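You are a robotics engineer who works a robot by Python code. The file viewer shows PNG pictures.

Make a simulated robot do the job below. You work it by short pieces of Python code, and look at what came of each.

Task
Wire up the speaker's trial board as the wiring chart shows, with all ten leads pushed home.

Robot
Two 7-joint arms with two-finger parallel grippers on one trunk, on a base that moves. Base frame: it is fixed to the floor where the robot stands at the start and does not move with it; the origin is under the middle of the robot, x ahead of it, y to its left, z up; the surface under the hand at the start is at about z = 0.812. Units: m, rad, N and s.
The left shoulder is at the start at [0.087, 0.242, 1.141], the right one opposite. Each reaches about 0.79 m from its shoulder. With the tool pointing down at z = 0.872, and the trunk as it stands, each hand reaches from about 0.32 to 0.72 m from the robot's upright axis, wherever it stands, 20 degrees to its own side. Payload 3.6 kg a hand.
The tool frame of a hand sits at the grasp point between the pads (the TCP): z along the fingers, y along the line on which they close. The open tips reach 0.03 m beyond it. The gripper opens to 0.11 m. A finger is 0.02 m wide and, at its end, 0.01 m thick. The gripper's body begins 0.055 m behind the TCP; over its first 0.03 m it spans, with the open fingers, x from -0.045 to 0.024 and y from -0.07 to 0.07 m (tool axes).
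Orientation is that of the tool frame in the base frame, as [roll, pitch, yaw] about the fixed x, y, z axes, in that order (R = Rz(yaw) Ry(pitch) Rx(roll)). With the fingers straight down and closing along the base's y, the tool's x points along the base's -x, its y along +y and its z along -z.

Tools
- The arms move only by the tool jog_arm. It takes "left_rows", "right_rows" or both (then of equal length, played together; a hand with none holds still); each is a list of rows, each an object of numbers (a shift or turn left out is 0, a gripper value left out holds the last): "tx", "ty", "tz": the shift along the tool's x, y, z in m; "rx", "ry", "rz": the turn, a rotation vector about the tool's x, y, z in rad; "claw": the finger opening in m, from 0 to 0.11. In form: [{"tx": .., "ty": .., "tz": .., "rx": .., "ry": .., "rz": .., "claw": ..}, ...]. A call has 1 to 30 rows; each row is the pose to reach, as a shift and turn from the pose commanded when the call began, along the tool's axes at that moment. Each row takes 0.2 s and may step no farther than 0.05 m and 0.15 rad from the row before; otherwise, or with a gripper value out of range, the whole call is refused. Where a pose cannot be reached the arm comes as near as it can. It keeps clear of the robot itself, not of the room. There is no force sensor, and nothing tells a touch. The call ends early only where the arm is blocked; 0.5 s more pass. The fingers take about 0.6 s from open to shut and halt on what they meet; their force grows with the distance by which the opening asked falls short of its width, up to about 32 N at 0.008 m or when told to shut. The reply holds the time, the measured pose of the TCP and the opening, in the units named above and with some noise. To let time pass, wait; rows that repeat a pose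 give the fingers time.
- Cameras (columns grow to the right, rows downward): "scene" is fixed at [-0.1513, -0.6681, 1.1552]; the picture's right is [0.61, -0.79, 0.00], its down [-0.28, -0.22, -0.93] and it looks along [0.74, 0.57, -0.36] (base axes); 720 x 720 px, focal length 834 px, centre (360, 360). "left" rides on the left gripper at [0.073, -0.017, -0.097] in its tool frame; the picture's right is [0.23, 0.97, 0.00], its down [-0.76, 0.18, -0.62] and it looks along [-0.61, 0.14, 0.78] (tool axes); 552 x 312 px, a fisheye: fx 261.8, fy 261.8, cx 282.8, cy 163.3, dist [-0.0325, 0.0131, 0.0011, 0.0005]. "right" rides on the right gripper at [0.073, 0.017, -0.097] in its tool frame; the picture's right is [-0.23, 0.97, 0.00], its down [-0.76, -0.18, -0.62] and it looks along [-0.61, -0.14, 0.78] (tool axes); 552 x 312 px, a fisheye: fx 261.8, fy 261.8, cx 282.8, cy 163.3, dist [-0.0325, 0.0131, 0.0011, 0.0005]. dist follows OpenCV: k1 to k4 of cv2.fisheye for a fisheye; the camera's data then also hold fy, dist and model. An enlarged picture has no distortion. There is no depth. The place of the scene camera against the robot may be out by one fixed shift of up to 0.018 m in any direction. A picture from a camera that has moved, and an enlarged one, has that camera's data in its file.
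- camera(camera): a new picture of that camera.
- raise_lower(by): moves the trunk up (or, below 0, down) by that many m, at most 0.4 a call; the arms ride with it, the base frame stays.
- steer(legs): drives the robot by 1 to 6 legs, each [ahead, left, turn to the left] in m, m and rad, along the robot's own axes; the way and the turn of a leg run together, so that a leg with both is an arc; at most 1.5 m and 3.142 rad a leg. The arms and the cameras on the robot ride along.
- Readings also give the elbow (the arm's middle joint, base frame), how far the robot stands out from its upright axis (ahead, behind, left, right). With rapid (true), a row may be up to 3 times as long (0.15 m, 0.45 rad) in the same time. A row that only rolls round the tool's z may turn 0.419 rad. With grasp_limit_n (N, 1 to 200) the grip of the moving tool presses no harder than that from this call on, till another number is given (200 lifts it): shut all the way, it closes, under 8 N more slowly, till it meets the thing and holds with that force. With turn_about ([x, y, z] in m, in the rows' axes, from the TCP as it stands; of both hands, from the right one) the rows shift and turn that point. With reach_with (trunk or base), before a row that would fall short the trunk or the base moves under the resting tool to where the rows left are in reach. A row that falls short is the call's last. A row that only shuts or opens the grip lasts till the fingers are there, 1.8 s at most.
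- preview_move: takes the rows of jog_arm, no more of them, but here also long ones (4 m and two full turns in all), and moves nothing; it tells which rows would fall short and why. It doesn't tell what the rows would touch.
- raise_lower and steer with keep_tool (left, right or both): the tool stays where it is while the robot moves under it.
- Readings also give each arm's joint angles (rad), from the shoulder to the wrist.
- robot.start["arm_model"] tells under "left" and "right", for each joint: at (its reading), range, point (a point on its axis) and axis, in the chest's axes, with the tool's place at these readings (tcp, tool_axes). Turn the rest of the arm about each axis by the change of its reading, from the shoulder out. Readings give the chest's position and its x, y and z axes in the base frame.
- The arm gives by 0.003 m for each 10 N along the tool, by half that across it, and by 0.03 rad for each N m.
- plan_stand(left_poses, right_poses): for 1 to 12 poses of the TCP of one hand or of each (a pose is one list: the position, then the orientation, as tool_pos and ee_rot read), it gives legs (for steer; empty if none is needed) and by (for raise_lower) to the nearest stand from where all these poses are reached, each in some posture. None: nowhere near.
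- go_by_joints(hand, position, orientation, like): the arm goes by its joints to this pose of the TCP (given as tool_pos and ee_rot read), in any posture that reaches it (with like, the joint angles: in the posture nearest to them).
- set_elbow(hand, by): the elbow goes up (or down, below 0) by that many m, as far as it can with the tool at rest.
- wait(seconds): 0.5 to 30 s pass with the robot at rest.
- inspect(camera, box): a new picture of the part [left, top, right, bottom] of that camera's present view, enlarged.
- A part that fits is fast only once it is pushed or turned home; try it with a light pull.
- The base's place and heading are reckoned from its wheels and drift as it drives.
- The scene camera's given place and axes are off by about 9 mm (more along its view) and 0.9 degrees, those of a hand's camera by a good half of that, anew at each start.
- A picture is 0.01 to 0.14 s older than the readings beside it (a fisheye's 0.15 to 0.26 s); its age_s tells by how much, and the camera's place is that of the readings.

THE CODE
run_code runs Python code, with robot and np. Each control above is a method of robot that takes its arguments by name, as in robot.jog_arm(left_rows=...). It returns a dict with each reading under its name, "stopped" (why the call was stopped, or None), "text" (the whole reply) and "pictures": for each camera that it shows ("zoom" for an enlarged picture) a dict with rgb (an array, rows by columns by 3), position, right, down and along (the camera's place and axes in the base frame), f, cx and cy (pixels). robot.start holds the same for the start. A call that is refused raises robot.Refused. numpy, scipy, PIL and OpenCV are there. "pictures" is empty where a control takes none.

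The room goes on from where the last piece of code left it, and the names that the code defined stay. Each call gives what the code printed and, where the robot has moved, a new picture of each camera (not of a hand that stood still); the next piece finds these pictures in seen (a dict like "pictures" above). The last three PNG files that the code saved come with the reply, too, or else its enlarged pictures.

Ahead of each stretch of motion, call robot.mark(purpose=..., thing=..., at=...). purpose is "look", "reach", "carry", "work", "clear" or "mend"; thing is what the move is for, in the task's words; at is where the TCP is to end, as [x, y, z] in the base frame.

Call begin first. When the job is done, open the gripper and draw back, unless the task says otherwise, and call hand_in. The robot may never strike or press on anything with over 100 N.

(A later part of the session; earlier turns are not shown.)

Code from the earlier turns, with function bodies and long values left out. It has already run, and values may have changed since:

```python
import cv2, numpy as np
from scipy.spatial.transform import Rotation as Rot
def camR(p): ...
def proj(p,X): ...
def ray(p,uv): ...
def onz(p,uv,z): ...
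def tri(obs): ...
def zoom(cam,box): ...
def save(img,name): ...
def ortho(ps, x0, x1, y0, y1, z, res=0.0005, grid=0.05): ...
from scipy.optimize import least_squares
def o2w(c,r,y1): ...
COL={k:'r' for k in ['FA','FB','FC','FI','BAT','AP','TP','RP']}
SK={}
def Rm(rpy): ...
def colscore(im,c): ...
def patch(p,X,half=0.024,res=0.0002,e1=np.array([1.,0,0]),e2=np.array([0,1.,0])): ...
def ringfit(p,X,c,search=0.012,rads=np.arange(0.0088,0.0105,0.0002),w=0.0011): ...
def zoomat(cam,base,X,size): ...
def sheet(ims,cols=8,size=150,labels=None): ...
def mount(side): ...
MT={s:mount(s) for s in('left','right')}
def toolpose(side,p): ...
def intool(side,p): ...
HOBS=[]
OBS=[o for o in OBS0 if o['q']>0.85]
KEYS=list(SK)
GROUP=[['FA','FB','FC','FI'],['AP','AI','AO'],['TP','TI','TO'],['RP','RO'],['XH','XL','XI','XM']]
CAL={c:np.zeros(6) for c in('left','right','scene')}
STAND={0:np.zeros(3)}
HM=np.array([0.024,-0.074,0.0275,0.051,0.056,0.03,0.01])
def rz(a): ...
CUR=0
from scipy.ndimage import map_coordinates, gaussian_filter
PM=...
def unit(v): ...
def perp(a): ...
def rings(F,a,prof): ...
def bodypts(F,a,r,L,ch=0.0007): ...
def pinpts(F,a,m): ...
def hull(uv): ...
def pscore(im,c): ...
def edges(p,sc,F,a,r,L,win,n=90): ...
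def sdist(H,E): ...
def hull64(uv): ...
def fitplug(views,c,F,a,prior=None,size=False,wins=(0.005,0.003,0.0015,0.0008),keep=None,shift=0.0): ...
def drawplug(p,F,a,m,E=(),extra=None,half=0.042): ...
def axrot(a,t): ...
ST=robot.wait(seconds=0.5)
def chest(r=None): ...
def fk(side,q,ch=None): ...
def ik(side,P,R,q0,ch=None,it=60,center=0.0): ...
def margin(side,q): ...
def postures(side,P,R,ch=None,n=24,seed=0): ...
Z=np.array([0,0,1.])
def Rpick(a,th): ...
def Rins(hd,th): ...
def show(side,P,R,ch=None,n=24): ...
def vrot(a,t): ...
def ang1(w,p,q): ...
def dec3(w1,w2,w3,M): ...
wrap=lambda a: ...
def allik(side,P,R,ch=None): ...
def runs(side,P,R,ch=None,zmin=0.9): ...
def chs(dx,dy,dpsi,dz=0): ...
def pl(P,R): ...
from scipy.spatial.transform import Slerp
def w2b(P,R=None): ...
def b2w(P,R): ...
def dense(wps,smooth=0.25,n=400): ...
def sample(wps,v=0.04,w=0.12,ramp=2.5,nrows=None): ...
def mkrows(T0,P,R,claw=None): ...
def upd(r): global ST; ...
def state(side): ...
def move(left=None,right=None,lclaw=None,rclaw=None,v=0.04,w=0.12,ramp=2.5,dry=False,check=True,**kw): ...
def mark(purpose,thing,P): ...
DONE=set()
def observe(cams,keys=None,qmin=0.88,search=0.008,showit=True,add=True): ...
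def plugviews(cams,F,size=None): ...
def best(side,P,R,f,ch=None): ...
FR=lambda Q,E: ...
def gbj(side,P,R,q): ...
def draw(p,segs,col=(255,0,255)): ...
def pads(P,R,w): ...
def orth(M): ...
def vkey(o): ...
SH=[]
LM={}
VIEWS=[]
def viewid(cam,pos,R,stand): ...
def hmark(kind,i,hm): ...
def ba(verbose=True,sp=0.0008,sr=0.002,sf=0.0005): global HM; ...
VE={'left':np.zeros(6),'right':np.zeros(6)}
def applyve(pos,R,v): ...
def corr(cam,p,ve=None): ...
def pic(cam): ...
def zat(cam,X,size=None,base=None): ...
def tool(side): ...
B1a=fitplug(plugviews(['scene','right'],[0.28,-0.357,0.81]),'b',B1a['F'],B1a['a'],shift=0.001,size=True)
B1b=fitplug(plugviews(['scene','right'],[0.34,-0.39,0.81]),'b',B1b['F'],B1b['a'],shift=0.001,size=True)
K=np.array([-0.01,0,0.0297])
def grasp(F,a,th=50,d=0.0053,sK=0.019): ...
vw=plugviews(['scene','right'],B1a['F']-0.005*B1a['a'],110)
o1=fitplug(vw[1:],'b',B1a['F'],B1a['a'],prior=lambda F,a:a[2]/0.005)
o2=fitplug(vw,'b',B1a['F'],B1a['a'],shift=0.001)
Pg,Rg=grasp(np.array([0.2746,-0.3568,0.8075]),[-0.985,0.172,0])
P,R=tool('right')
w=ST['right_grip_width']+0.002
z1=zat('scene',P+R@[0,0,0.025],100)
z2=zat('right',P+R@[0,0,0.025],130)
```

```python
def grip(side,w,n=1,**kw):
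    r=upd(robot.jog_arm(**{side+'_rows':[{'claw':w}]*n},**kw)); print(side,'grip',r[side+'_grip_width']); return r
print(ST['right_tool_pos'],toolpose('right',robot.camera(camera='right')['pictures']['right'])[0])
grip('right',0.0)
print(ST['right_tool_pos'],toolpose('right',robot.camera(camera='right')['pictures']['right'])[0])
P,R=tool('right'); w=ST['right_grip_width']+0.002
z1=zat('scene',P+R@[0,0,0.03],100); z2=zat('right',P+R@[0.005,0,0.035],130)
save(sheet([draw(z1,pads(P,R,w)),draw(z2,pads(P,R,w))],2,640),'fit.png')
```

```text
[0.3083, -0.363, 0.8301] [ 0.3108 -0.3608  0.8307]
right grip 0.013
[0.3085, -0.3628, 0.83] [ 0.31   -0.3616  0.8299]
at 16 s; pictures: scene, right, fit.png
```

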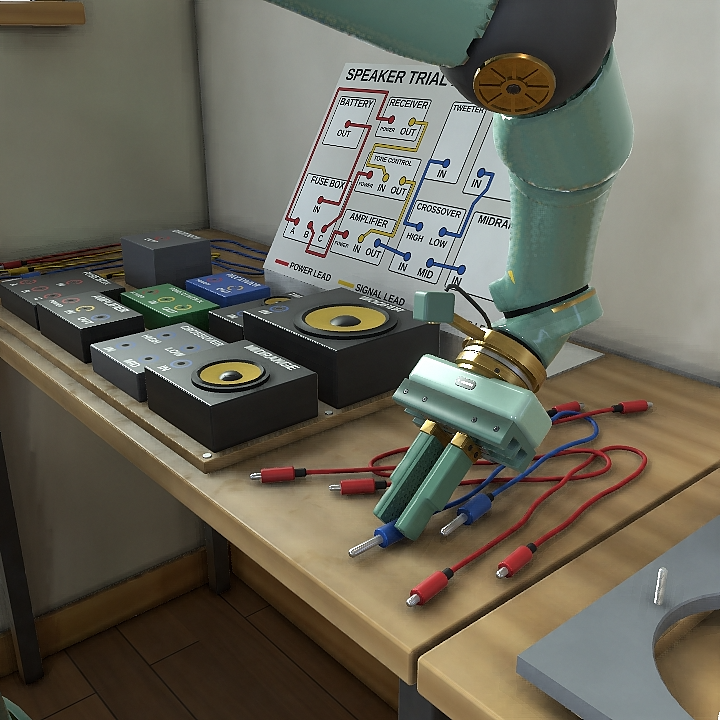

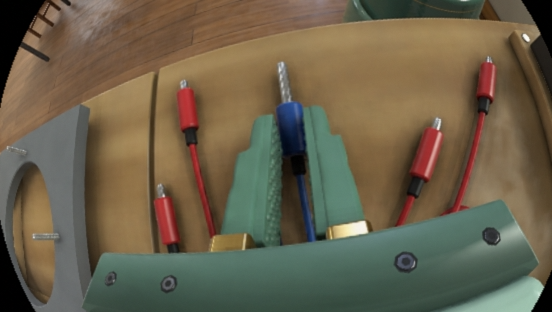

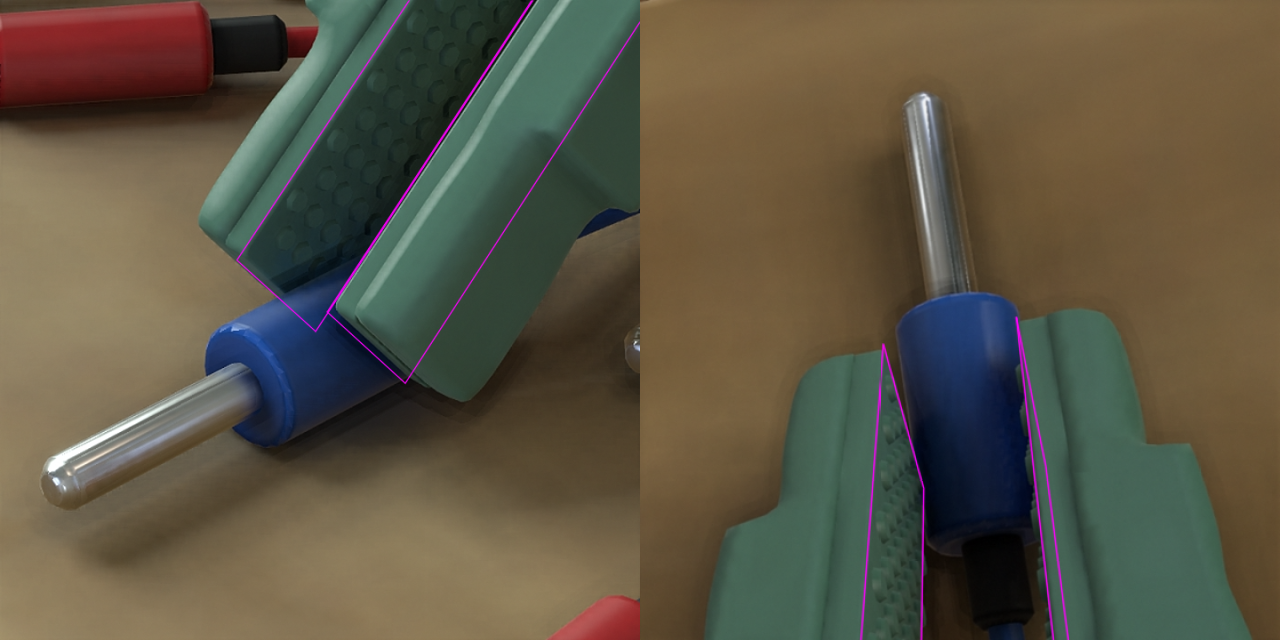

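```python
def fingerhit(p,uv,T,w,dmax):
    # does the ray through uv meet a finger or the hand's body before dmax?
    P,R=T; d=np.c_[(uv[:,0]-p['cx'])/p['f'],(uv[:,1]-p['cy'])/p['f'],np.ones(len(uv))]@camR(p).T; d/=np.linalg.norm(d,axis=1)[:,None]
    o=R.T@(p['position']-P); d=d@R; d=np.where(np.abs(d)<1e-9,1e-9,d); hit=np.zeros(len(uv),bool); m=0.0006
    for lo,hi in [([-0.0102-m,w/2-m,-0.055],[0.0102+m,w/2+0.011,0.030+m]),([-0.0102-m,-w/2-0.011,-0.055],[0.0102+m,-w/2+m,0.030+m]),([-0.045,-0.07,-0.12],[0.024,0.07,-0.055])]:
        t1=(np.array(lo)-o)/d; t2=(np.array(hi)-o)/d; tn=np.minimum(t1,t2).max(1); tf=np.maximum(t1,t2).min(1); hit|=(tn<tf)&(tn>0)&(tn<dmax)
    return hit
def hsample(H,step):
    cen=H.mean(0); Hc=np.vstack([H,H[:1]]); seg=np.diff(Hc,axis=0); ln=np.linalg.norm(seg,axis=1)+1e-12; cum=np.r_[0,np.cumsum(ln)]; n=max(int(cum[-1]/step),8)
    s=(np.arange(n)+0.5)*cum[-1]/n; i=np.searchsorted(cum,s)-1; P=Hc[i]+seg[i]*((s-cum[i])/ln[i])[:,None]
    N=np.stack([seg[i,1],-seg[i,0]],1)/ln[i,None]; return P,N*np.sign(((P-cen)*N).sum(1))[:,None]
def pinpts(F,a,m):
    c=m.get('tip',0.7)*m['pr']; return rings(F,a,[(0,m['pr'])]+[(m['pl']-c+c*np.sin(t),m['pr']-c+c*np.cos(t)) for t in np.deg2rad([0,30,60,90])])
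def bootpts(F,a,m): return rings(F,a,[(-m['L'],0.0038),(-m['L']-0.011,0.0036)])
def fit2(views,c,F,a,prior=None,size=False,wins=(0.0016,0.0009,0.0005,0.0004),shift=0.0,occ=None,pin=True):
    m=dict(PM[c]); F=np.array(F,float); a=unit(a); nv=len(views); sh=np.zeros((nv,3)); shift=np.broadcast_to(shift,(nv,)).astype(float)
    IM=[gaussian_filter(np.sqrt(p['rgb'].astype(np.float32)+4),(0.7,0.7,0)) for p in views]
    def vs(p,d): q=dict(p); q['position']=p['position']+d; return q
    for win in wins:
        ED=[]
        for i,(p0,im) in enumerate(zip(views,IM)):
            p=vs(p0,sh[i]); Hb=hull64(proj(p,bodypts(F,a,m['r'],m['L']))); Hp=hull64(proj(p,pinpts(F,a,m))); Ht=hull64(proj(p,bootpts(F,a,m))); ppm=p['f']/((F-p['position'])@p['along']); ed=[]
            for part,H,others in((0,Hb,(Hp,Ht)),(1,Hp,(Hb,))):
                Pt,N=hsample(H,0.0008*ppm); k=np.ones(len(Pt),bool)&(pin or part==0)
                for O in others: k&=sdist(O,Pt)>(0.0004+(win if part else 0))*ppm
                for T,w in(occ or []): k&=~fingerhit(p0,Pt+N*0.0003*ppm,T,w,np.linalg.norm(F-a*m['L']/2-p['position'])+0.012)
                Pt,N=Pt[k],N[k]; w=max(win*ppm,2.5); t=np.arange(-w-2,w+2.01,0.5); Q=Pt[:,None,:]+t[None,:,None]*N[:,None,:]
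                v=np.stack([map_coordinates(im[...,ch],[Q[...,1]-0.5,Q[...,0]-0.5],order=1,mode='constant',cval=np.nan) for ch in range(3)],-1)
                dv=v[:,:-6]-v[:,6:]; mu=dv.mean(-1,keepdims=True); g=np.nan_to_num(np.sqrt((((dv-mu)*2.5)**2).sum(-1)+mu[...,0]**2),nan=0); E=[]
                for kk in range(len(Pt)):
                    gg=g[kk]; pk=[j for j in range(1,len(gg)-1) if gg[j]>gg[j-1] and gg[j]>=gg[j+1] and gg[j]>max(0.45,(0.35 if part else 0.7)*gg.max())]
                    if not pk: continue
                    j=pk[-1] if part else max(pk,key=lambda j:gg[j]); dj=0.5*(gg[j-1]-gg[j+1])/(gg[j-1]-2*gg[j]+gg[j+1]-1e-9); E.append(Pt[kk]+(t[j+3]+0.5*dj)*N[kk])
                ed.append(np.array(E).reshape(-1,2))
            ED.append((ed,ppm))
        e1,e2=perp(a)
        def un(x):
            m2=dict(m)
            if size:
                for j,kk in enumerate(('r','L','pr','pl')): m2[kk]=m[kk]+x[5+j]*1e-3
            return F+x[:3]*1e-3,unit(a+(x[3]*e1+x[4]*e2)*0.03),m2,sh+x[9:].reshape(-1,3)*1e-3*(shift>0)[:,None]
        def errs(x):
            F2,a2,m2,s2=un(x); B=(bodypts(F2,a2,m2['r'],m2['L']),pinpts(F2,a2,m2))
            return [np.concatenate([sdist(hull64(proj(vs(p,s2[i]),B[j])),ED[i][0][j])/ED[i][1] if len(ED[i][0][j]) else np.zeros(0) for j in(0,1)]) for i,p in enumerate(views)]
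        def f(x):
            F2,a2,m2,s2=un(x); e=np.concatenate(errs(x))/max(win/5,0.0001)
            res=[np.sign(e)*np.sqrt(np.log1p(e*e))*0.6,x*0.02,(s2/np.where(shift>0,shift,1)[:,None]).ravel()]
            if prior: res.append(np.atleast_1d(prior(F2,a2)))
            return np.concatenate(res)
        sol=least_squares(f,np.zeros(9+3*nv),max_nfev=15); E_=errs(sol.x); F,a,m,sh=un(sol.x)
    vis=[drawplug(vs(p,sh[i]),F,a,m,np.vstack(ED[i][0]),half=(m['L']+m['pl'])*0.68) for i,p in enumerate(views)]
    return dict(F=F,a=a,m=m,vis=vis,sh=sh,info=['%d/%.2f'%(len(e),np.median(np.abs(e))*1000 if len(e) else 9) for e in E_])
T=tool('right'); w=0.0145
vw=plugviews(['scene','right'],[0.272,-0.3565,0.808],125)
ob=fit2(plugviews(['scene'],B1b['F']),'b',B1b['F'],B1b['a'],prior=lambda F,a:[(F[2]-0.8085)/1e-4,a[2]/0.02],size=True); print(ob['m'],ob['info'],ob['F'],ob['a'])
o=fit2(vw,'b',[0.2746,-0.3568,0.8075],[-0.985,0.172,0],shift=[0.001,0],occ=[(T,w)],size=True,wins=(0.003,0.0016,0.0009,0.0005,0.0004)); print(o['F'],o['a'],o['m'],o['info'],o['sh'].ravel())
print('in tool',T[1].T@(o['F']-T[0]),T[1].T@o['a'])
save(sheet(o['vis']+ob['vis'],3,520),'fit.png')
```

```text
{'r': np.float64(0.007463366919253063), 'L': np.float64(0.02817930674343199), 'pr': np.float64(0.003183032452510162), 'pl': np.float64(0.030778341094381906)} ['126/0.02'] [ 0.3359 -0.3913  0.8085] [-0.9996  0.0271  0.0033]
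[ 0.2743 -0.3561  0.8056] [-0.9851  0.1722  0.0041] {'r': np.float64(0.007499764048992068), 'L': np.float64(0.02817147474902201), 'pr': np.float64(0.0031553760908873112), 'pl': np.float64(0.029802663086999578)} ['99/0.02', '80/0.02'] [-0.0006  0.0002 -0.0012  0.      0.      0.    ]
in tool [ 0.005  -0.0001  0.043 ] [ 0.6472 -0.0002  0.7623]
at 16 s; pictures: fit.png
```

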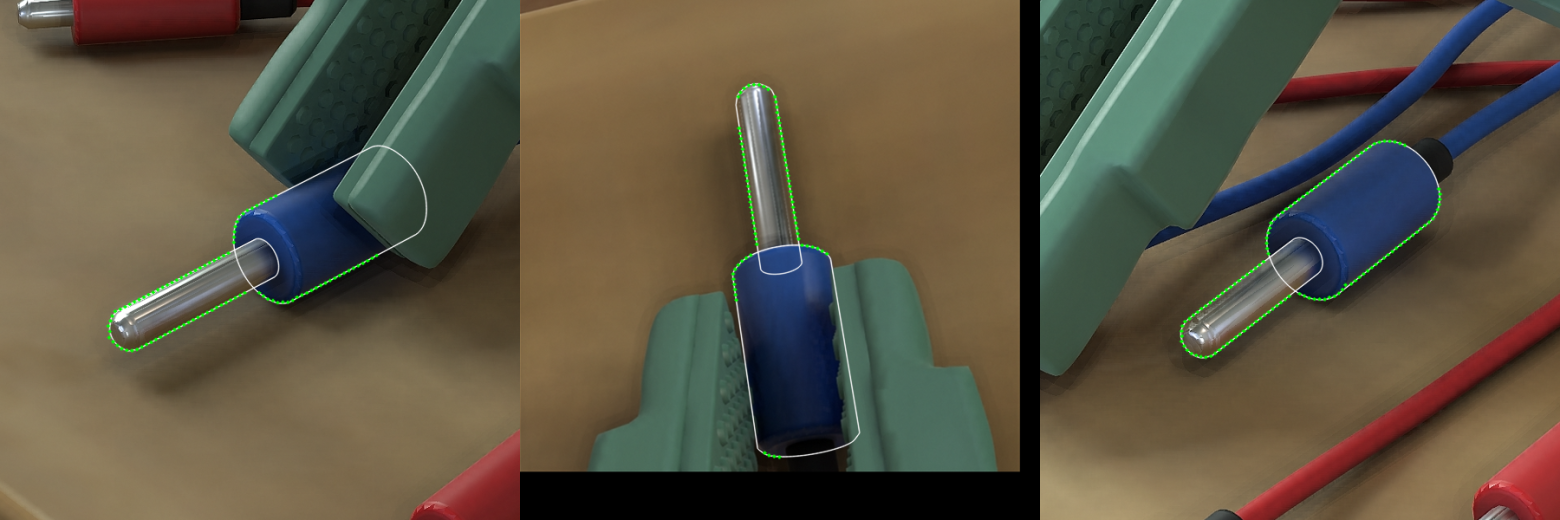

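```python
PM['b'].update(r=0.0075,L=0.028,pr=0.00317,pl=0.030)
HELD={'right':dict(c='b',F=np.array([0.0057,0,0.042]),a=unit([0.647,0,0.762]))}
def inspose(side,tip,hd):
    h=HELD[side]; th=np.rad2deg(np.arctan2(h['a'][2],h['a'][0])); R=Rins(hd,th)
    return np.asarray(tip)-R@(h['F']+PM[h['c']]['pl']*h['a']),R
def slerp(R0,R1,t): return Slerp([0,1],Rot.from_matrix([R0,R1]))(t).as_matrix()
P0,R0=tool('right')
Ph,Rh=inspose('right',SK['WO']+[0,0,0.010],0)
wps=[(P0+[0.005,0,0.06],slerp(R0,Rh,0.08)),(np.array([0.39,-0.24,0.985]),slerp(R0,Rh,0.62)),(Ph+[-0.005,-0.02,0.04],Rh),(Ph,Rh)]
mark('carry','blue speaker lead',Ph)
r=move(right=wps,v=0.035,w=0.11)
```

```text
right P [ 0.461  -0.0652  0.9519] z [ 0.6444  0.0063 -0.7647] grip 0.013 q [1.449, 0.407, -1.918, 1.998, 1.014, -1.698, 2.377] elb [0.3395, -0.3395, 1.1917]
   err mm [ 1.7682 -0.0015  2.4324] rot mrad [6.8866 3.7286 1.6101]
at 20 s; pictures: scene, right
```

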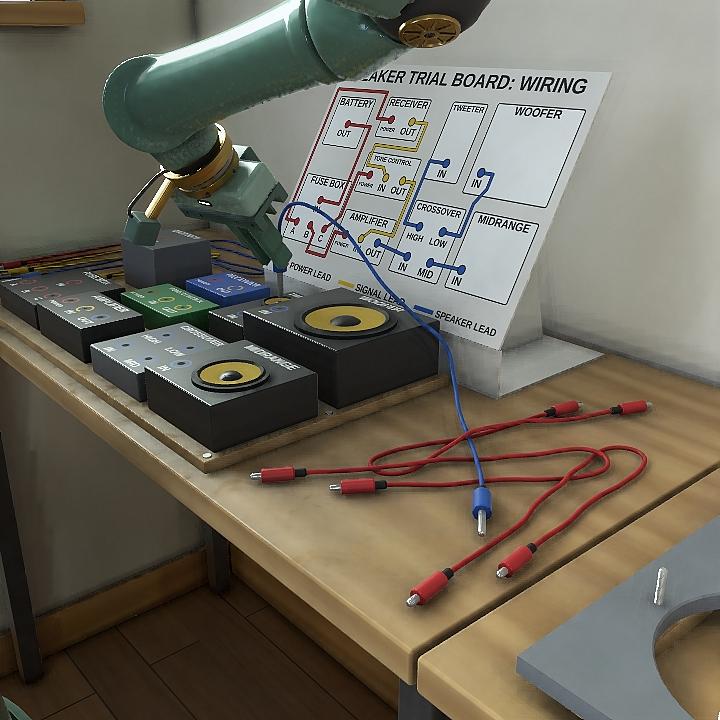

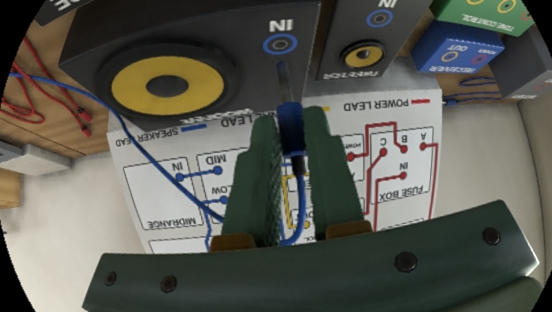

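```python
import inspect as _i
def ba(verbose=True,sp=0.001,sr=0.005):
    global HM
    cams=['left','right','scene']; st=sorted(s for s in STAND if s!=0); keys=KEYS+list(LM); nk=len(keys)
    vi=np.array([-1 if o['cam']=='scene' else viewid(o['cam'],o['pos'],o['R'],o['stand']) for o in OBS]); hv=[viewid(h['side'],h['hpos'],h['hR'],h.get('stand',0)) for h in SH]; nv=len(VIEWS)
    lever=np.array([v['R']@(MT[v['cam']][1].T@(-MT[v['cam']][0])) for v in VIEWS])
    x0=np.concatenate([CAL[c] for c in cams]+[HM]+[SK[k] if k in SK else LM[k] for k in keys]+[v['x'] for v in VIEWS]+[STAND[s] for s in st])
    ci=np.array([cams.index(o['cam']) for o in OBS]); ki=np.array([keys.index(o['k']) for o in OBS]); si=np.array([0 if (o['stand']==0 or o['cam']=='scene') else 1+st.index(o['stand']) for o in OBS])
    POS=np.array([o['pos'] for o in OBS]); RR=np.array([o['R'] for o in OBS]); D=np.array([o['d'] for o in OBS]); SG=np.array([o.get('sg',0.0006)*(0.3 if o['cam']=='scene' else 0.6) for o in OBS])
    a1=25+3*nk; a2=a1+6*nv
    def unpack(x): return x[:18].reshape(3,6),x[18:25],x[25:a1].reshape(-1,3),np.vstack([x[a1:a2].reshape(-1,6),np.zeros(6)]),np.vstack([np.zeros(3),x[a2:].reshape(-1,3)])
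    nf=lambda c:c/np.linalg.norm(c,axis=-1,keepdims=True)
    def fo(x):
        C,hm,L,V,S=unpack(x); dR=Rot.from_rotvec(C[:,3:]).as_matrix()
        X=L[ki]; a=S[si,2]; X=np.stack([np.cos(a)*X[:,0]-np.sin(a)*X[:,1]+S[si,0],np.sin(a)*X[:,0]+np.cos(a)*X[:,1]+S[si,1],X[:,2]],1)
        d=X-POS-V[vi,:3]; d=d-np.cross(V[vi,3:],d)
        c=np.einsum('nij,ni->nj',RR,d)-C[ci,:3]; c=np.einsum('nij,ni->nj',dR[ci],c)
        return nf(c)-D,np.linalg.norm(c,axis=1)
    def fh(x):
        C,hm,L,V,S=unpack(x); dR=Rot.from_rotvec(C[:,3:]).as_matrix(); r=[]
        for side,kind,i,d,sg in HOBS:
            j=cams.index(side); t,Rc=MT[side]; r.append((nf(dR[j].T@(Rc.T@(hmark(kind,i,hm)-t)-C[j,:3]))-d)/sg)
        for h,j in zip(SH,hv):
            t,Rc=MT[h['side']]; d=h['hR']@(Rc.T@(hmark(h['kind'],h['i'],hm)-t)); X=h['hpos']+V[j,:3]+d+np.cross(V[j,3:],d)
            s=S[0 if h.get('stand',0)==0 else 1+st.index(h['stand'])]; X=rz(s[2]).T@(X-[s[0],s[1],0])
            r.append((nf(dR[2].T@(h['R'].T@(X-h['pos'])-C[2,:3]))-h['d'])/h['sg'])
        return np.array(r)
    gi=[[keys.index(k) for k in g] for g in GROUP]
    def f(x):
        C,hm,L,V,S=unpack(x)
        r=[(fo(x)[0]/SG[:,None]).ravel(),fh(x).ravel(),C[:2,:3].ravel()/[0.004,0.004,0.01,0.004,0.004,0.01],C[:2,3:].ravel()/0.008,C[2,:3]/0.012,C[2,3:]/0.01,((V[:-1,:3]+np.cross(V[:-1,3:],lever))/sp).ravel(),(V[:-1,3:]/sr).ravel()]
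        r.append((hm[[0,4,5,6]]-np.array([0.0235,0.056,0.03,0.01]))/np.array([0.001,0.0005,0.0005,0.0003]))
        for g in gi: z=L[g,2]; r.append((z-z.mean())/0.00005)
        r.append((S[1:]/np.array([0.1,0.1,0.2])).ravel()); return np.concatenate(r)
    sol=least_squares(f,x0,loss='soft_l1',f_scale=2.0,x_scale=0.001,max_nfev=12)
    C,hm,L,V,S=unpack(sol.x); HM=hm.copy()
    for j,c in enumerate(cams): CAL[c]=C[j].copy()
    for j,k in enumerate(keys): (SK if k in SK else LM)[k]=L[j].copy()
    for j,s in enumerate(st): STAND[s]=S[j+1].copy()
    for j,v in enumerate(VIEWS): v['x']=V[j].copy()
    e,n=fo(sol.x); e=np.linalg.norm(e,axis=1)*n*1000
    for o,ee in zip(OBS,e): o['e']=ee
    if verbose:
        sd=np.sqrt(np.diag(np.linalg.inv(sol.jac.T@sol.jac)))
        print('cost %.1f rms %.2f max %.2f'%(sol.cost,np.sqrt((e**2).mean()),e.max()),'hand res max %.1f'%np.linalg.norm(fh(sol.x),axis=1).max())
        for j,c in enumerate(cams): print(c,np.round(CAL[c]*1000,1),'sd',np.round(sd[6*j:6*j+6]*1000,1))
        print('hand',HM,'WO',SK['WO'],{s:STAND[s] for s in st[-2:]})
        for v,lv in list(zip(VIEWS,lever))[-3:]: print('  ',v['cam'],v['pos'],np.round(np.r_[v['x'][:3]+np.cross(v['x'][3:],lv),v['x'][3:]]*1000,1))
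    return sol
o=observe(['right'],qmin=0.85); print(len(o)); sol=ba(); VE['right']=VIEWS[-1]['x'].copy()
def measure(side,k,others=('scene',),tilt=0.02,wins=(0.003,0.0016,0.0009,0.0005,0.0004)):
    h=HELD[side]; m=PM[h['c']]; T=tool(side); F=T[0]+T[1]@h['F']; a=T[1]@h['a']; mid=(F+SK[k])/2+[0,0,0.004]; vw=[]; rv=[]
    for cam in (side,)+tuple(others):
        base=pic(cam); span=np.linalg.norm(proj(base,F+[0,0,0.018])-proj(base,SK[k]-[0,0,0.006]))
        z=zat(cam,mid,int(max(120 if cam=='scene' else 92,span*1.3+20)),base)
        if z is None: print(cam,'not in view'); continue
        Xc,q,r0,vis=ringfit(z,SK[k],COL[k],search=0.005,rads=[0.0092,0.0094]); print(cam,'ring q %.2f off'%q,np.round((Xc-SK[k])*1000,2))
        if q>0.55:
            d=unit(SK[k]-z['position']); s=SK[k]-Xc; z=dict(z); z['position']=z['position']+s-(s@d)*d
            if cam==side: T=(T[0]+s-(s@d)*d,T[1]); F=T[0]+T[1]@h['F']
        elif cam!=side: continue
        vw.append(z); rv.append(vis)
    def prior(F2,a2):
        Ft=T[1].T@(F2-T[0]); at=T[1].T@a2
        return np.r_[(Ft-h['F'])/[0.003,0.0005,0.003],(at-h['a'])/[tilt,0.01,tilt]]
    o=fit2(vw,h['c'],F,a,prior=prior,occ=[(T,2*m['r']-0.0005)],wins=wins,shift=[0]+[0.0001]*(len(vw)-1))
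    tip=o['F']+m['pl']*o['a']; o['tip']=tip; o['T']=T; o['Ft']=T[1].T@(o['F']-T[0]); o['at']=T[1].T@o['a']
    print('tip - socket mm',np.round((tip-SK[k])*1000,2),'axis',o['a'],'in tool',o['Ft'],o['at'],o['info'],np.round(o['sh'][1:].ravel()*1000,2))
    ring=rings(SK[k],Z,[(0,0.0093)]); line=np.array([tip,tip+o['a']*(tip[2]-SK[k][2])])
    save(sheet([drawplug(p,o['F'],o['a'],m,extra=[ring,line,rings(SK[k],Z,[(0,m['pr'])])],half=0.04 if h['c']=='b' else 0.032) for p in vw],len(vw),560),'meas.png')
    return o
M=measure('right','WO')
```

```text
5
cost 18.4 rms 0.04 max 0.10 hand res max 1.5
left [ -2.   -3.6  15.3 -12.1   0.8 -11.6] sd [0.2 0.5 0.6 2.9 1.4 1.1]
right [-4.2 -2.5 11.7 -6.2 -1.9 -7.8] sd [0.1 0.5 0.6 2.8 1.3 1. ]
scene [ 1.6 -0.6  4.9 -7.7 -1.2  2.9] sd [1.6 1.5 1.8 1.7 1.8 1.7]
hand [ 0.0232 -0.0646  0.0251  0.0458  0.0558  0.0299  0.0099] WO [ 0.482  -0.065   0.8738] {}
   right [0.333  0.0911 1.353 ] [-0.3  0.2 -0.1 -0.9  0.9 -1.5]
   right [ 0.33   -0.3189  1.1695] [-0.1  0.1 -0.6  0.9 -5.5 13.3]
   right [ 0.343  -0.0483  0.9795] [-0.2 -0.3 -0.4  0.9 -0.6 -2.3]
right ring q 0.97 off [-0.01 -0.01  0.  ]
scene ring q 0.97 off [0.15 0.17 0.  ]
tip - socket mm [ 2.09 -1.32 12.09] axis [-0.0069  0.0095 -0.9999] in tool [ 0.0053 -0.      0.0424] [0.6493 0.0022 0.7605] ['83/0.02', '94/0.07'] [ 0.06 -0.03  0.08]
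at 20 s; pictures: rings.png, meas.png
```

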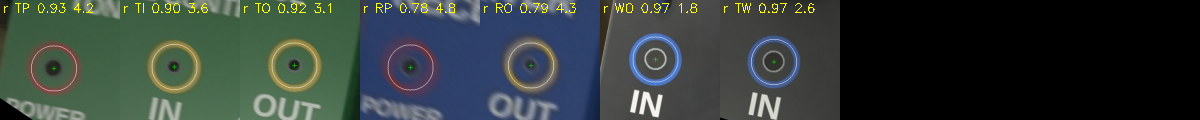

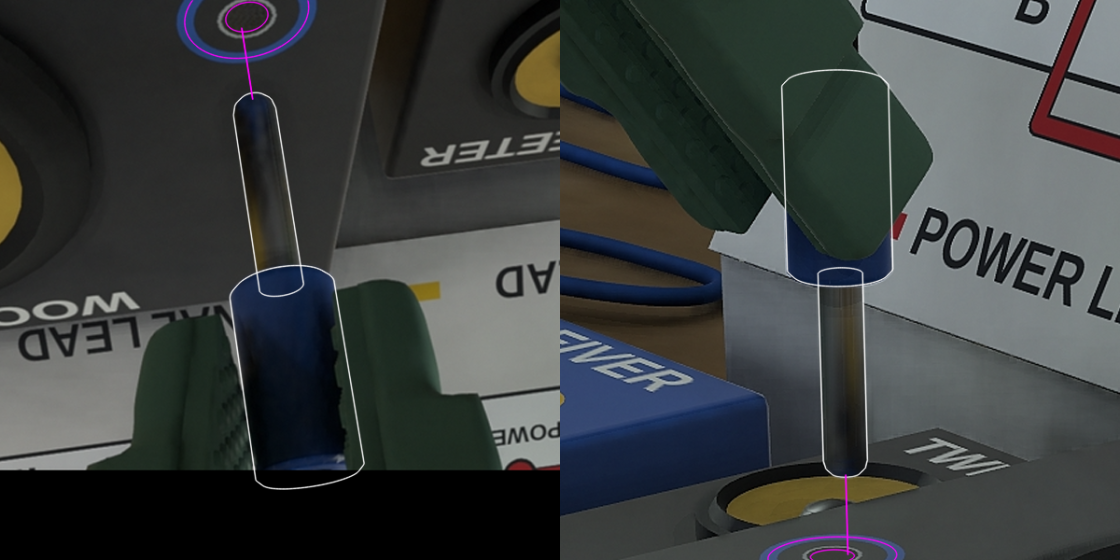

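```python
r=upd(robot.wait(seconds=0.5)); M=measure('right','WO',wins=(0.001,0.0005,0.0004))
def align(side,k,M,height,v=0.02):
    T=M['T']; a=M['a']; ax=np.cross(a,-Z); dR=Rot.from_rotvec(ax).as_matrix(); tip=M['tip']; goal=SK[k]+[0,0,height]
    Pn=goal+dR@(T[0]-tip); Rn=dR@T[1]; HELD[side]['F']=M['Ft']; HELD[side]['a']=M['at']
    return T,(Pn,Rn)
def rel(side,T,wps,v=0.02,w=0.1,ramp=2.0,claw=None,nrows=None,**kw):
    P,R=sample([T]+list(wps),v,w,ramp,nrows); r=upd(robot.jog_arm(**{side+'_rows':mkrows(T,P,R,claw)},**kw)); return r
T,Tn=align('right','WO',M,0.0015)
mark('work','blue speaker lead into WOOFER IN',Tn[0])
p0=np.array(ST['right_tool_pos']); r=rel('right',T,[Tn],nrows=3); print('asked',(Tn[0]-T[0])*1000,'reading moved',(np.array(ST['right_tool_pos'])-p0)*1000)
M=measure('right','WO')
```

```text
right ring q 0.97 off [0.42 0.24 0.  ]
scene ring q 0.97 off [0.15 0.17 0.  ]
tip - socket mm [ 2.32 -1.58 12.5 ] axis [-0.0047  0.0092 -0.9999] in tool [0.0053 0.     0.0423] [0.6474 0.0023 0.7621] ['81/0.03', '92/0.09'] [ 0.01 -0.02 -0.  ]
asked [ -2.6264   2.19   -11.1071] reading moved [ -2.3   1.1 -10.7]
right ring q 0.89 off [-2.04 -0.53  0.  ]
scene ring q 0.85 off [0.12 0.16 0.  ]
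tip - socket mm [-0.26 -0.01  1.2 ] axis [-0.003 -0.003 -1.   ] in tool [0.0068 0.0001 0.0434] [ 0.6512 -0.0041  0.7589] ['67/0.05', '99/0.10'] [-0.   -0.02 -0.03]
at 22 s; pictures: scene, right, meas.png
```

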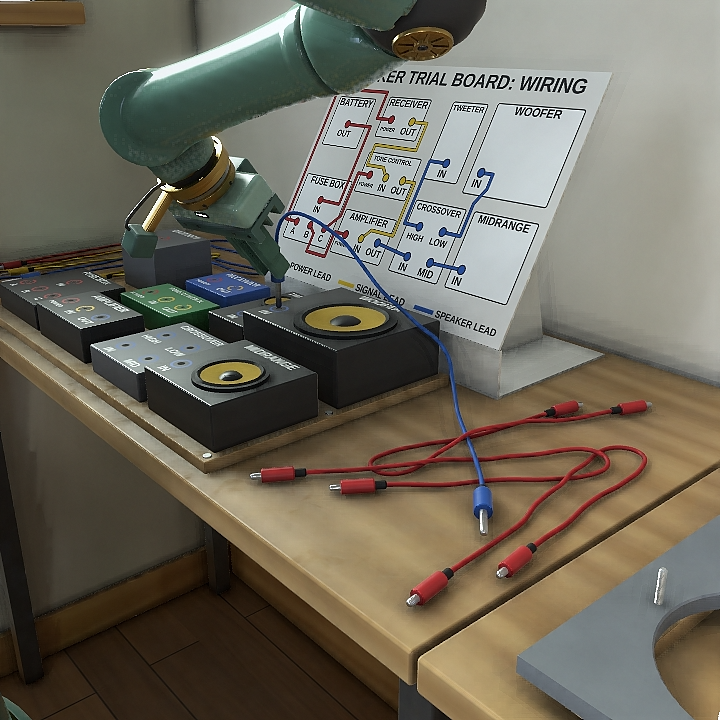

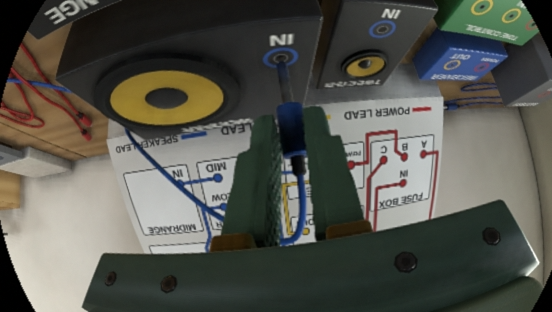

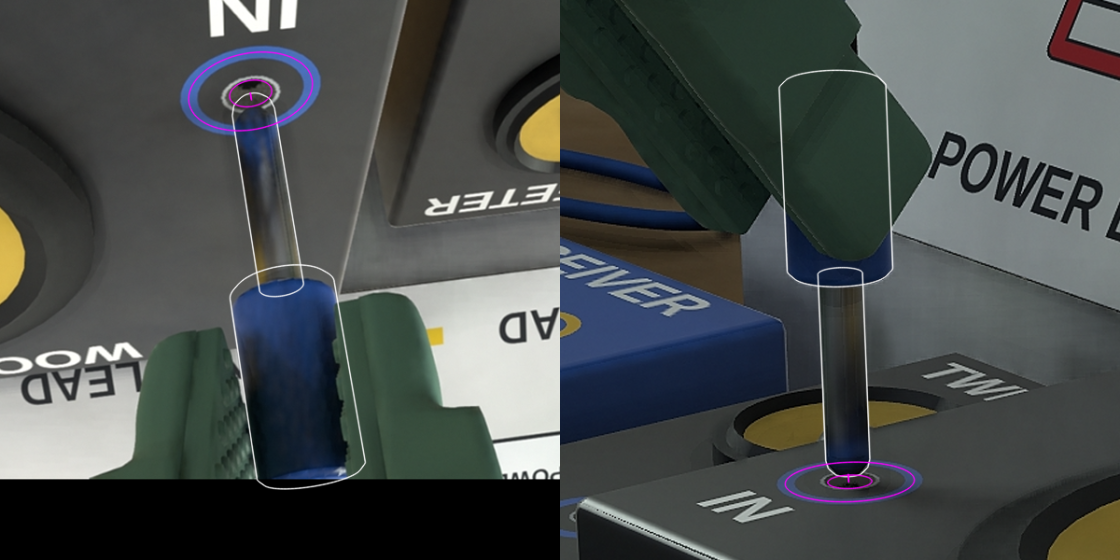

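```python
def settle(): return upd(robot.wait(seconds=0.5))
p1=np.array(ST['right_tool_pos']); settle(); print((np.array(ST['right_tool_pos'])-p1)*1000); M=measure('right','WO',wins=(0.0016,0.0009,0.0005,0.0004))
```

```text
[0.  0.  0.1]
right ring q 0.87 off [ 1.22 -0.97  0.  ]
scene ring q 0.86 off [0.13 0.16 0.  ]
tip - socket mm [-0.13  0.19  1.27] axis [-0.0005 -0.0005 -1.    ] in tool [ 0.005  -0.      0.0431] [ 0.6493 -0.0016  0.7606] ['84/0.03', '95/0.11'] [ 0.01 -0.01  0.01]
at 22 s; pictures: scene, meas.png
```

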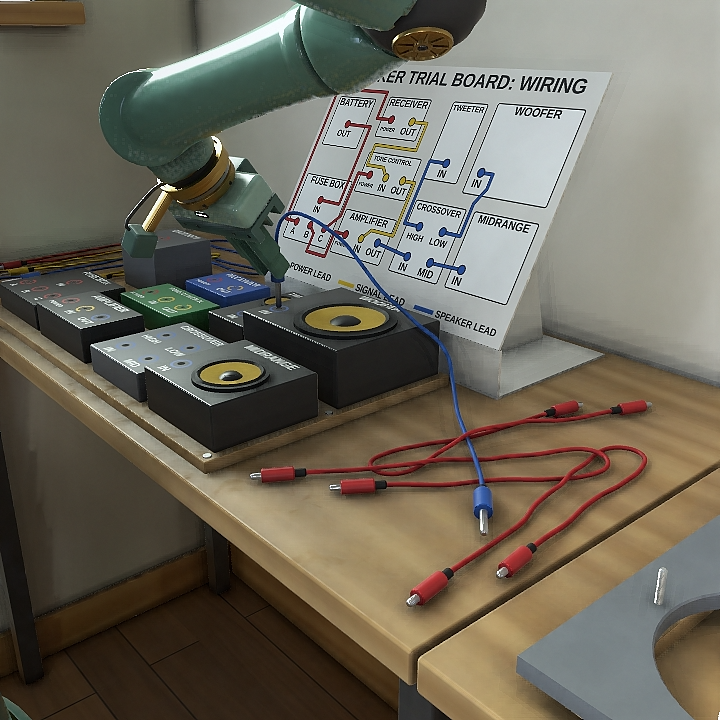

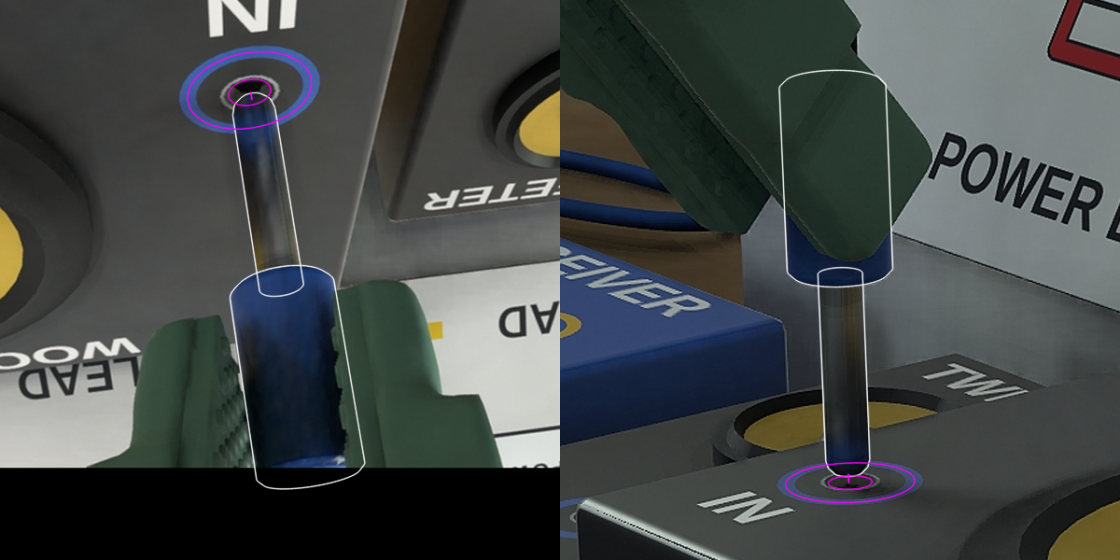

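```python
def push(side,k,M,extra=0.003,n=7):
    m=PM[HELD[side]['c']]; T,(Pn,Rn)=align(side,k,M,0.0005); Pe=Pn-[0,0,0.0005+m['pl']+extra]
    mark('work',HELD[side].get('name','lead')+' pushed home',Pe)
    hgt=M['tip'][2]-SK[k][2]; n1=1 if hgt<0.004 else 3
    P1,R1=sample([T,(Pn+[0,0,0.0012 if n1>1 else 0],Rn)],nrows=n1,ramp=1.0); u=np.linspace(0,1,n+1)[1:]; u=0.5*u+0.5*(0.5-0.5*np.cos(np.pi*u))
    P=np.vstack([P1,P1[-1]+(Pe-P1[-1])*u[:,None],Pe,Pe]); R=np.concatenate([R1,np.repeat(Rn[None],n+2,0)])
    p0=np.array(ST[side+'_tool_pos']); r=upd(robot.jog_arm(**{side+'_rows':mkrows(T,P,R)})); print('asked',(Pe-T[0])*1000,'reading moved',(np.array(ST[side+'_tool_pos'])-p0)*1000,'grip',ST[side+'_grip_width'])
    return r
def seat(k,cams,size=None):
    vw=[z for z in(zat(c,SK[k]+[0,0,0.012],size) for c in cams) if z is not None]; m=PM[COL[k]]
    save(sheet([drawplug(p,SK[k],-Z,dict(m,pl=0.004),half=0.03) for p in vw],len(vw),560),'seat.png'); return vw
HELD['right']['name']='blue speaker lead'
r=push('right','WO',M); vw=seat('WO',['right','scene'])
```

```text
asked [  0.0929  -0.2223 -34.2867] reading moved [  0.1   1.1 -32.7] grip 0.013
at 24 s; pictures: scene, right, seat.png
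```

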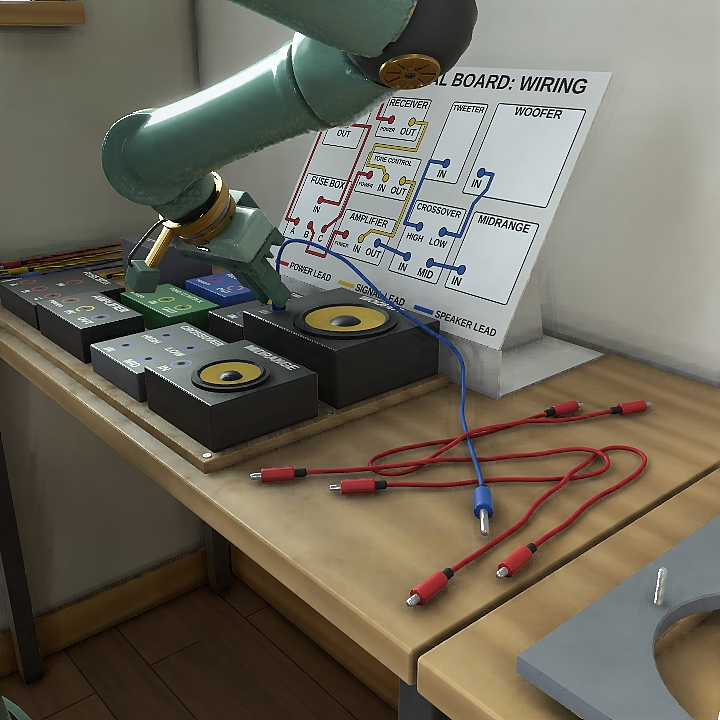

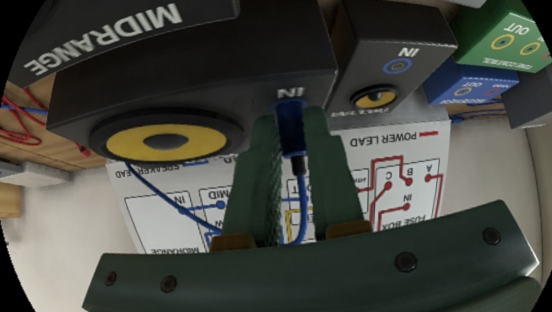

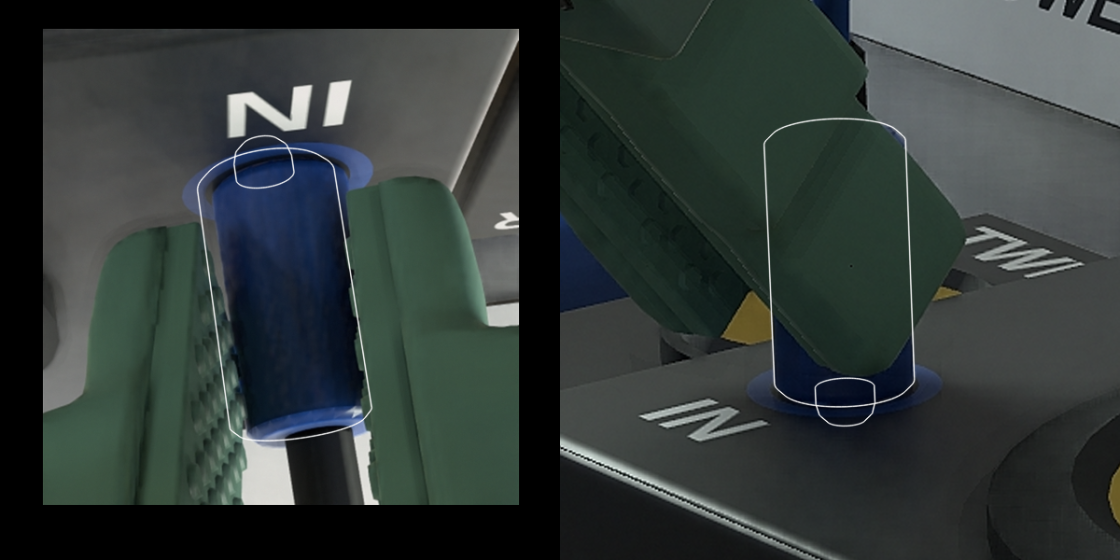

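```python
def vert(side,dz,n=2,hold=2,claw=None):
    T=tool(side); u=np.r_[np.linspace(0,1,n+1)[1:],np.ones(hold)]; P=T[0]+u[:,None]*np.array([0,0,dz]); p0=np.array(ST[side+'_tool_pos'])
    r=upd(robot.jog_arm(**{side+'_rows':mkrows(T,P,np.repeat(T[1][None],len(u),0),claw)})); print('reading moved',(np.array(ST[side+'_tool_pos'])-p0)*1000); return r
def crop(p,X,half=0.018,n=500,gain=1.0):
    ppm=p['f']/((X-p['position'])@p['along']); c0=proj(p,X); k=n/2/(half*ppm)
    im=cv2.warpAffine(p['rgb'],np.array([[k,0,n/2-k*(c0[0]-0.5)],[0,k,n/2-k*(c0[1]-0.5)]]),(n,n),flags=cv2.INTER_CUBIC)
    return (255*np.clip(im/255.*gain,0,1)**0.7).astype(np.uint8)
mark('work','light pull on the blue plug',tool('right')[0]+[0,0,0.002])
vert('right',0.0045)
vw2=[zat(c,SK['WO']+[0,0,0.012]) for c in('right','scene')]
X=SK['WO']+[0,0,0.008]
save(sheet([crop(vw[0],X),crop(vw2[0],X),crop(vw[1],X),crop(vw2[1],X)],2,500),'seat.png')
```

```text
reading moved [ 0.4 -0.3  0.2]
at 25 s; pictures: scene, seat.png
```

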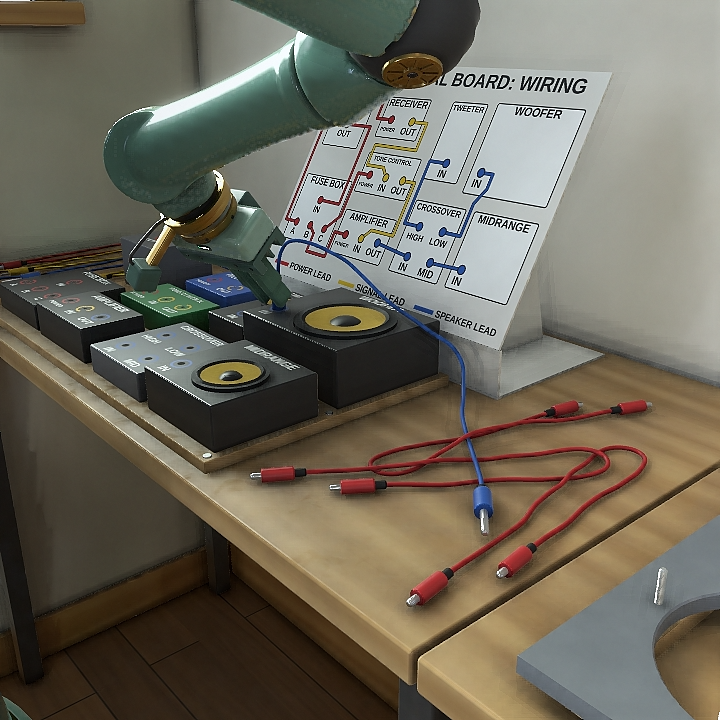

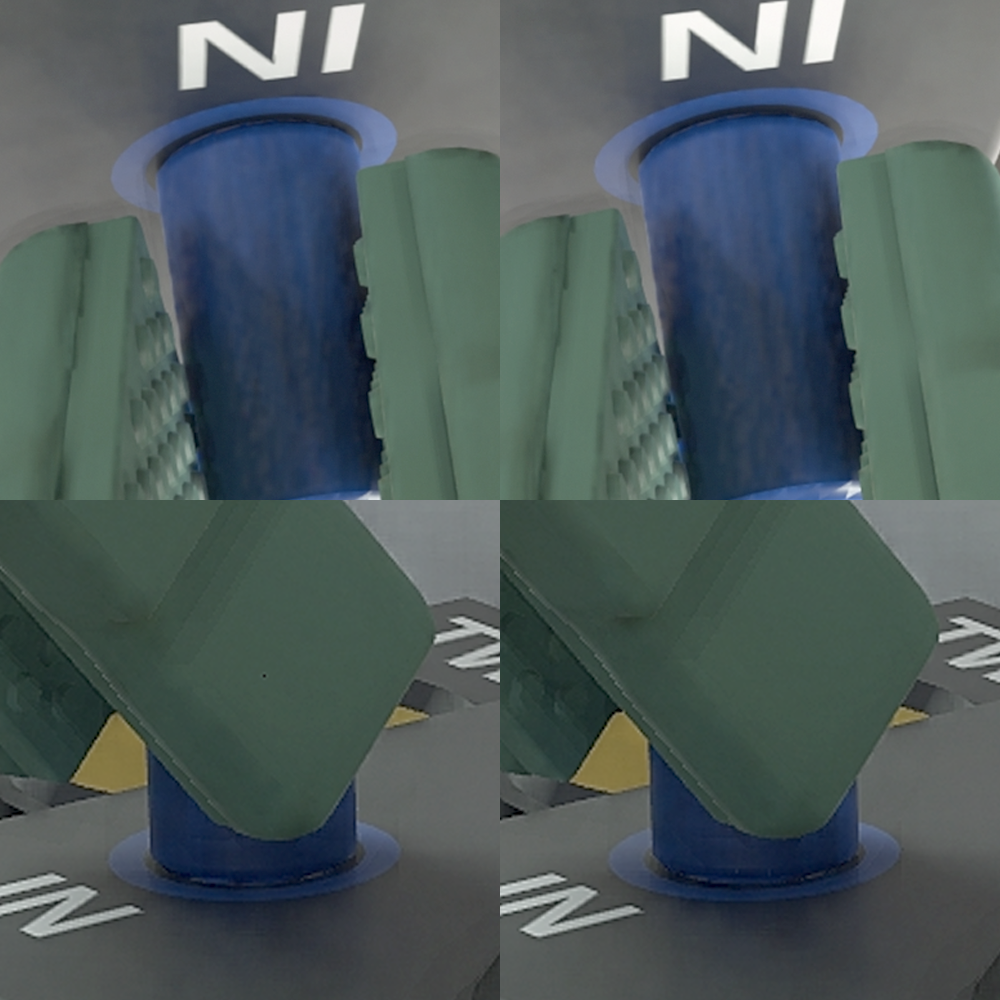

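```python
DONE.add('WO'); ZT=0.801
def tableplug(cam,c,uvF,uvB,base=None,size=None):
    base=base or pic(cam); z0=ZT+PM[c]['r']; F=onz(base,uvF,z0); B=onz(base,uvB,z0); a=unit(F-B); F=(F+B)/2+a*PM[c]['L']/2
    return refit([cam],c,F,a,size)
def refit(cams,c,F,a,size=None,occ=None,sz=False):
    z0=ZT+PM[c]['r']; vw=plugviews(cams,F-0.004*a,size); pr=lambda F,a:[(F[2]-z0)/1e-4,a[2]/0.01]
    o=fitplug(vw,c,F,a,prior=pr,wins=(0.006,0.004,0.002),shift=0.001*(len(vw)>1)); o=fit2(vw,c,o['F'],o['a'],prior=pr,shift=0.001*(len(vw)>1),occ=occ,size=sz)
    print(c,o['F'],o['a'],'yaw %.1f'%np.rad2deg(np.arctan2(o['a'][1],o['a'][0])),o['info']); return o
B1b=tableplug('scene','b',(484,510),(482,492)); save(sheet(B1b['vis']+[zoom('scene',[270,220,560,540])['rgb']],2,640),'fit.png')
Pg,Rg=grasp(B1b['F'],B1b['a']); runs('right',Pg,Rg)
```

```text
b [ 0.3508 -0.3994  0.8085] [-0.8481 -0.5297  0.0074] yaw -148.0 ['104/0.04']
    [ 0.63 -0.14  0.53  1.03  0.98  2.6   1.04] [ 0.24 -0.21  1.01] m 0.26 n 42
    [ 1.25  0.57 -1.99  1.03 -2.31  2.13  2.38] [ 0.3  -0.39  1.14] m 0.55 n 18
    [ 0.63 -0.14  0.53  1.03 -0.04 -2.6   0.02] [ 0.24 -0.21  1.01] m 0.26 n 42
    [ 1.2   0.59 -1.87  1.03  2.26 -2.22  0.76] [ 0.3  -0.39  1.13] m 0.60 n 24
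at 25 s; pictures: fit.png
```

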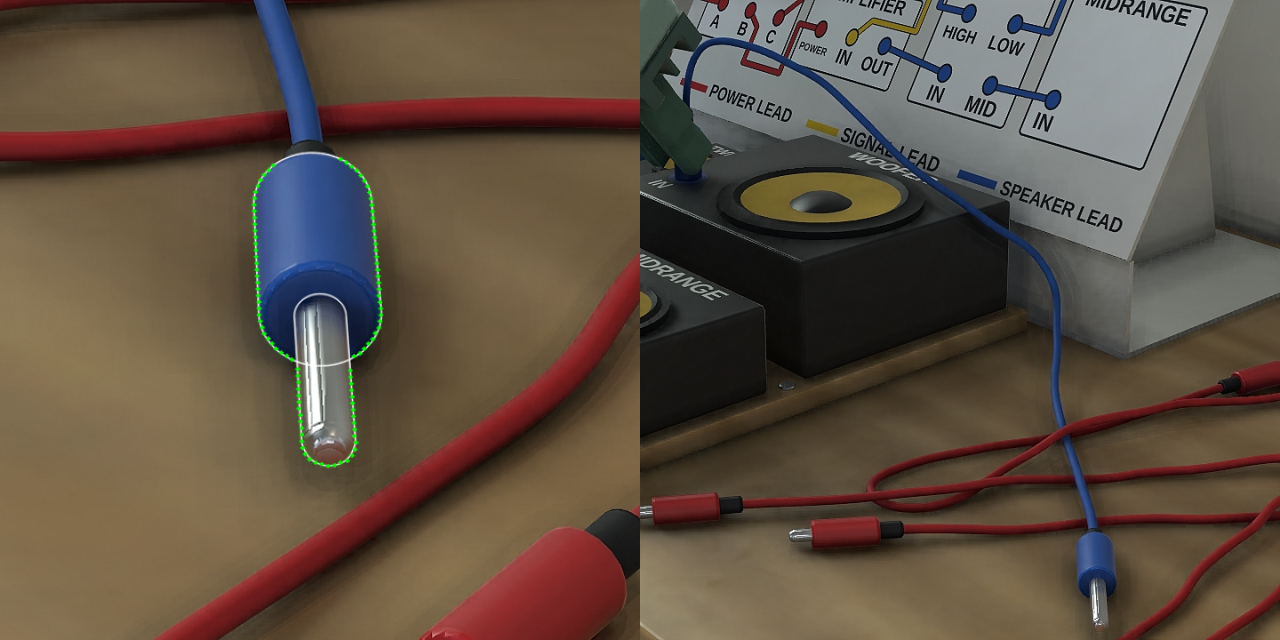

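```python
dv=unit(SK['FA']-SK['FC']+SK['AP']-SK['AO']+SK['TP']-SK['TO']); dv[2]=0; VV=unit(dv); UU=np.array([VV[1],-VV[0],0]); PSI=np.arctan2(UU[1],UU[0]); print(np.rad2deg(PSI))
uv=lambda X:np.array([X@UU,X@VV,X[2]])
xy=lambda u,v,z:u*UU+v*VV+z*Z
sc=pic('scene'); b=uv(onz(sc,(501,399),ZT)); print('chart base right',b,'foot rear',uv(onz(sc,(604,354),ZT)))
def onplane(p,px,n,d): r=ray(p,px); return p['position']+r*(d-p['position']@n)/(r@n)
print(uv(onplane(sc,(501,350),VV,b[1])),uv(onplane(sc,(612,72),VV,b[1])),uv(onplane(sc,(264,268),UU,b[0])))
tr=uv(onplane(sc,(612,72),VV,b[1])); print(uv(onplane(sc,(345,63),UU,tr[0])))
print('table corners',uv(onz(sc,(414,650),ZT)),uv(onz(sc,(207,229),ZT)),'sill',uv(onplane(sc,(85,25),VV,0.71)),uv(onplane(sc,(85,2),VV,0.71)))
for k in KEYS: print(k,uv(SK[k]))
p,Rq,pts,_=fk('right',best('right',Pg,Rg,FR)[0]); print(uv(pts[5]),uv(pts[3]))
```

```text
-11.773853037135158
chart base right [ 0.6117 -0.1768  0.801 ] foot rear [ 0.8023 -0.1707  0.801 ]
[ 0.6068 -0.1768  0.8563] [ 0.7508 -0.1768  1.1162] [0.6117 0.2514 0.8526]
[0.7508 0.2413 1.1151]
table corners [ 0.283 -0.39   0.801] [0.7966 0.7215 0.801 ] sill [0.5934 0.71   1.1659] [0.5978 0.71   1.2001]
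FA [0.349  0.4214 0.8456]
FB [0.3489 0.3793 0.8456]
FC [0.3489 0.3372 0.8456]
FI [0.395  0.3792 0.8456]
AP [0.3489 0.2771 0.8537]
AI [0.3489 0.235  0.8537]
AO [0.3489 0.193  0.8537]
BAT [0.5332 0.3893 0.8816]
TP [0.4531 0.277  0.8437]
TI [0.4531 0.235  0.8437]
TO [0.4531 0.1929 0.8437]
RP [0.5492 0.279  0.8417]
RO [0.5492 0.2269 0.8417]
XH [0.389  0.1148 0.8438]
XL [0.389  0.0627 0.8438]
XI [0.3409 0.1148 0.8438]
XM [0.3409 0.0627 0.8438]
MI [ 0.3429 -0.0034  0.858 ]
WO [0.4851 0.0347 0.8738]
TW [0.4912 0.1128 0.8477]
[ 0.5555 -0.1944  0.9522] [ 0.3691 -0.3232  1.1325]
at 25 s; pictures: none, as the robot has not moved
```

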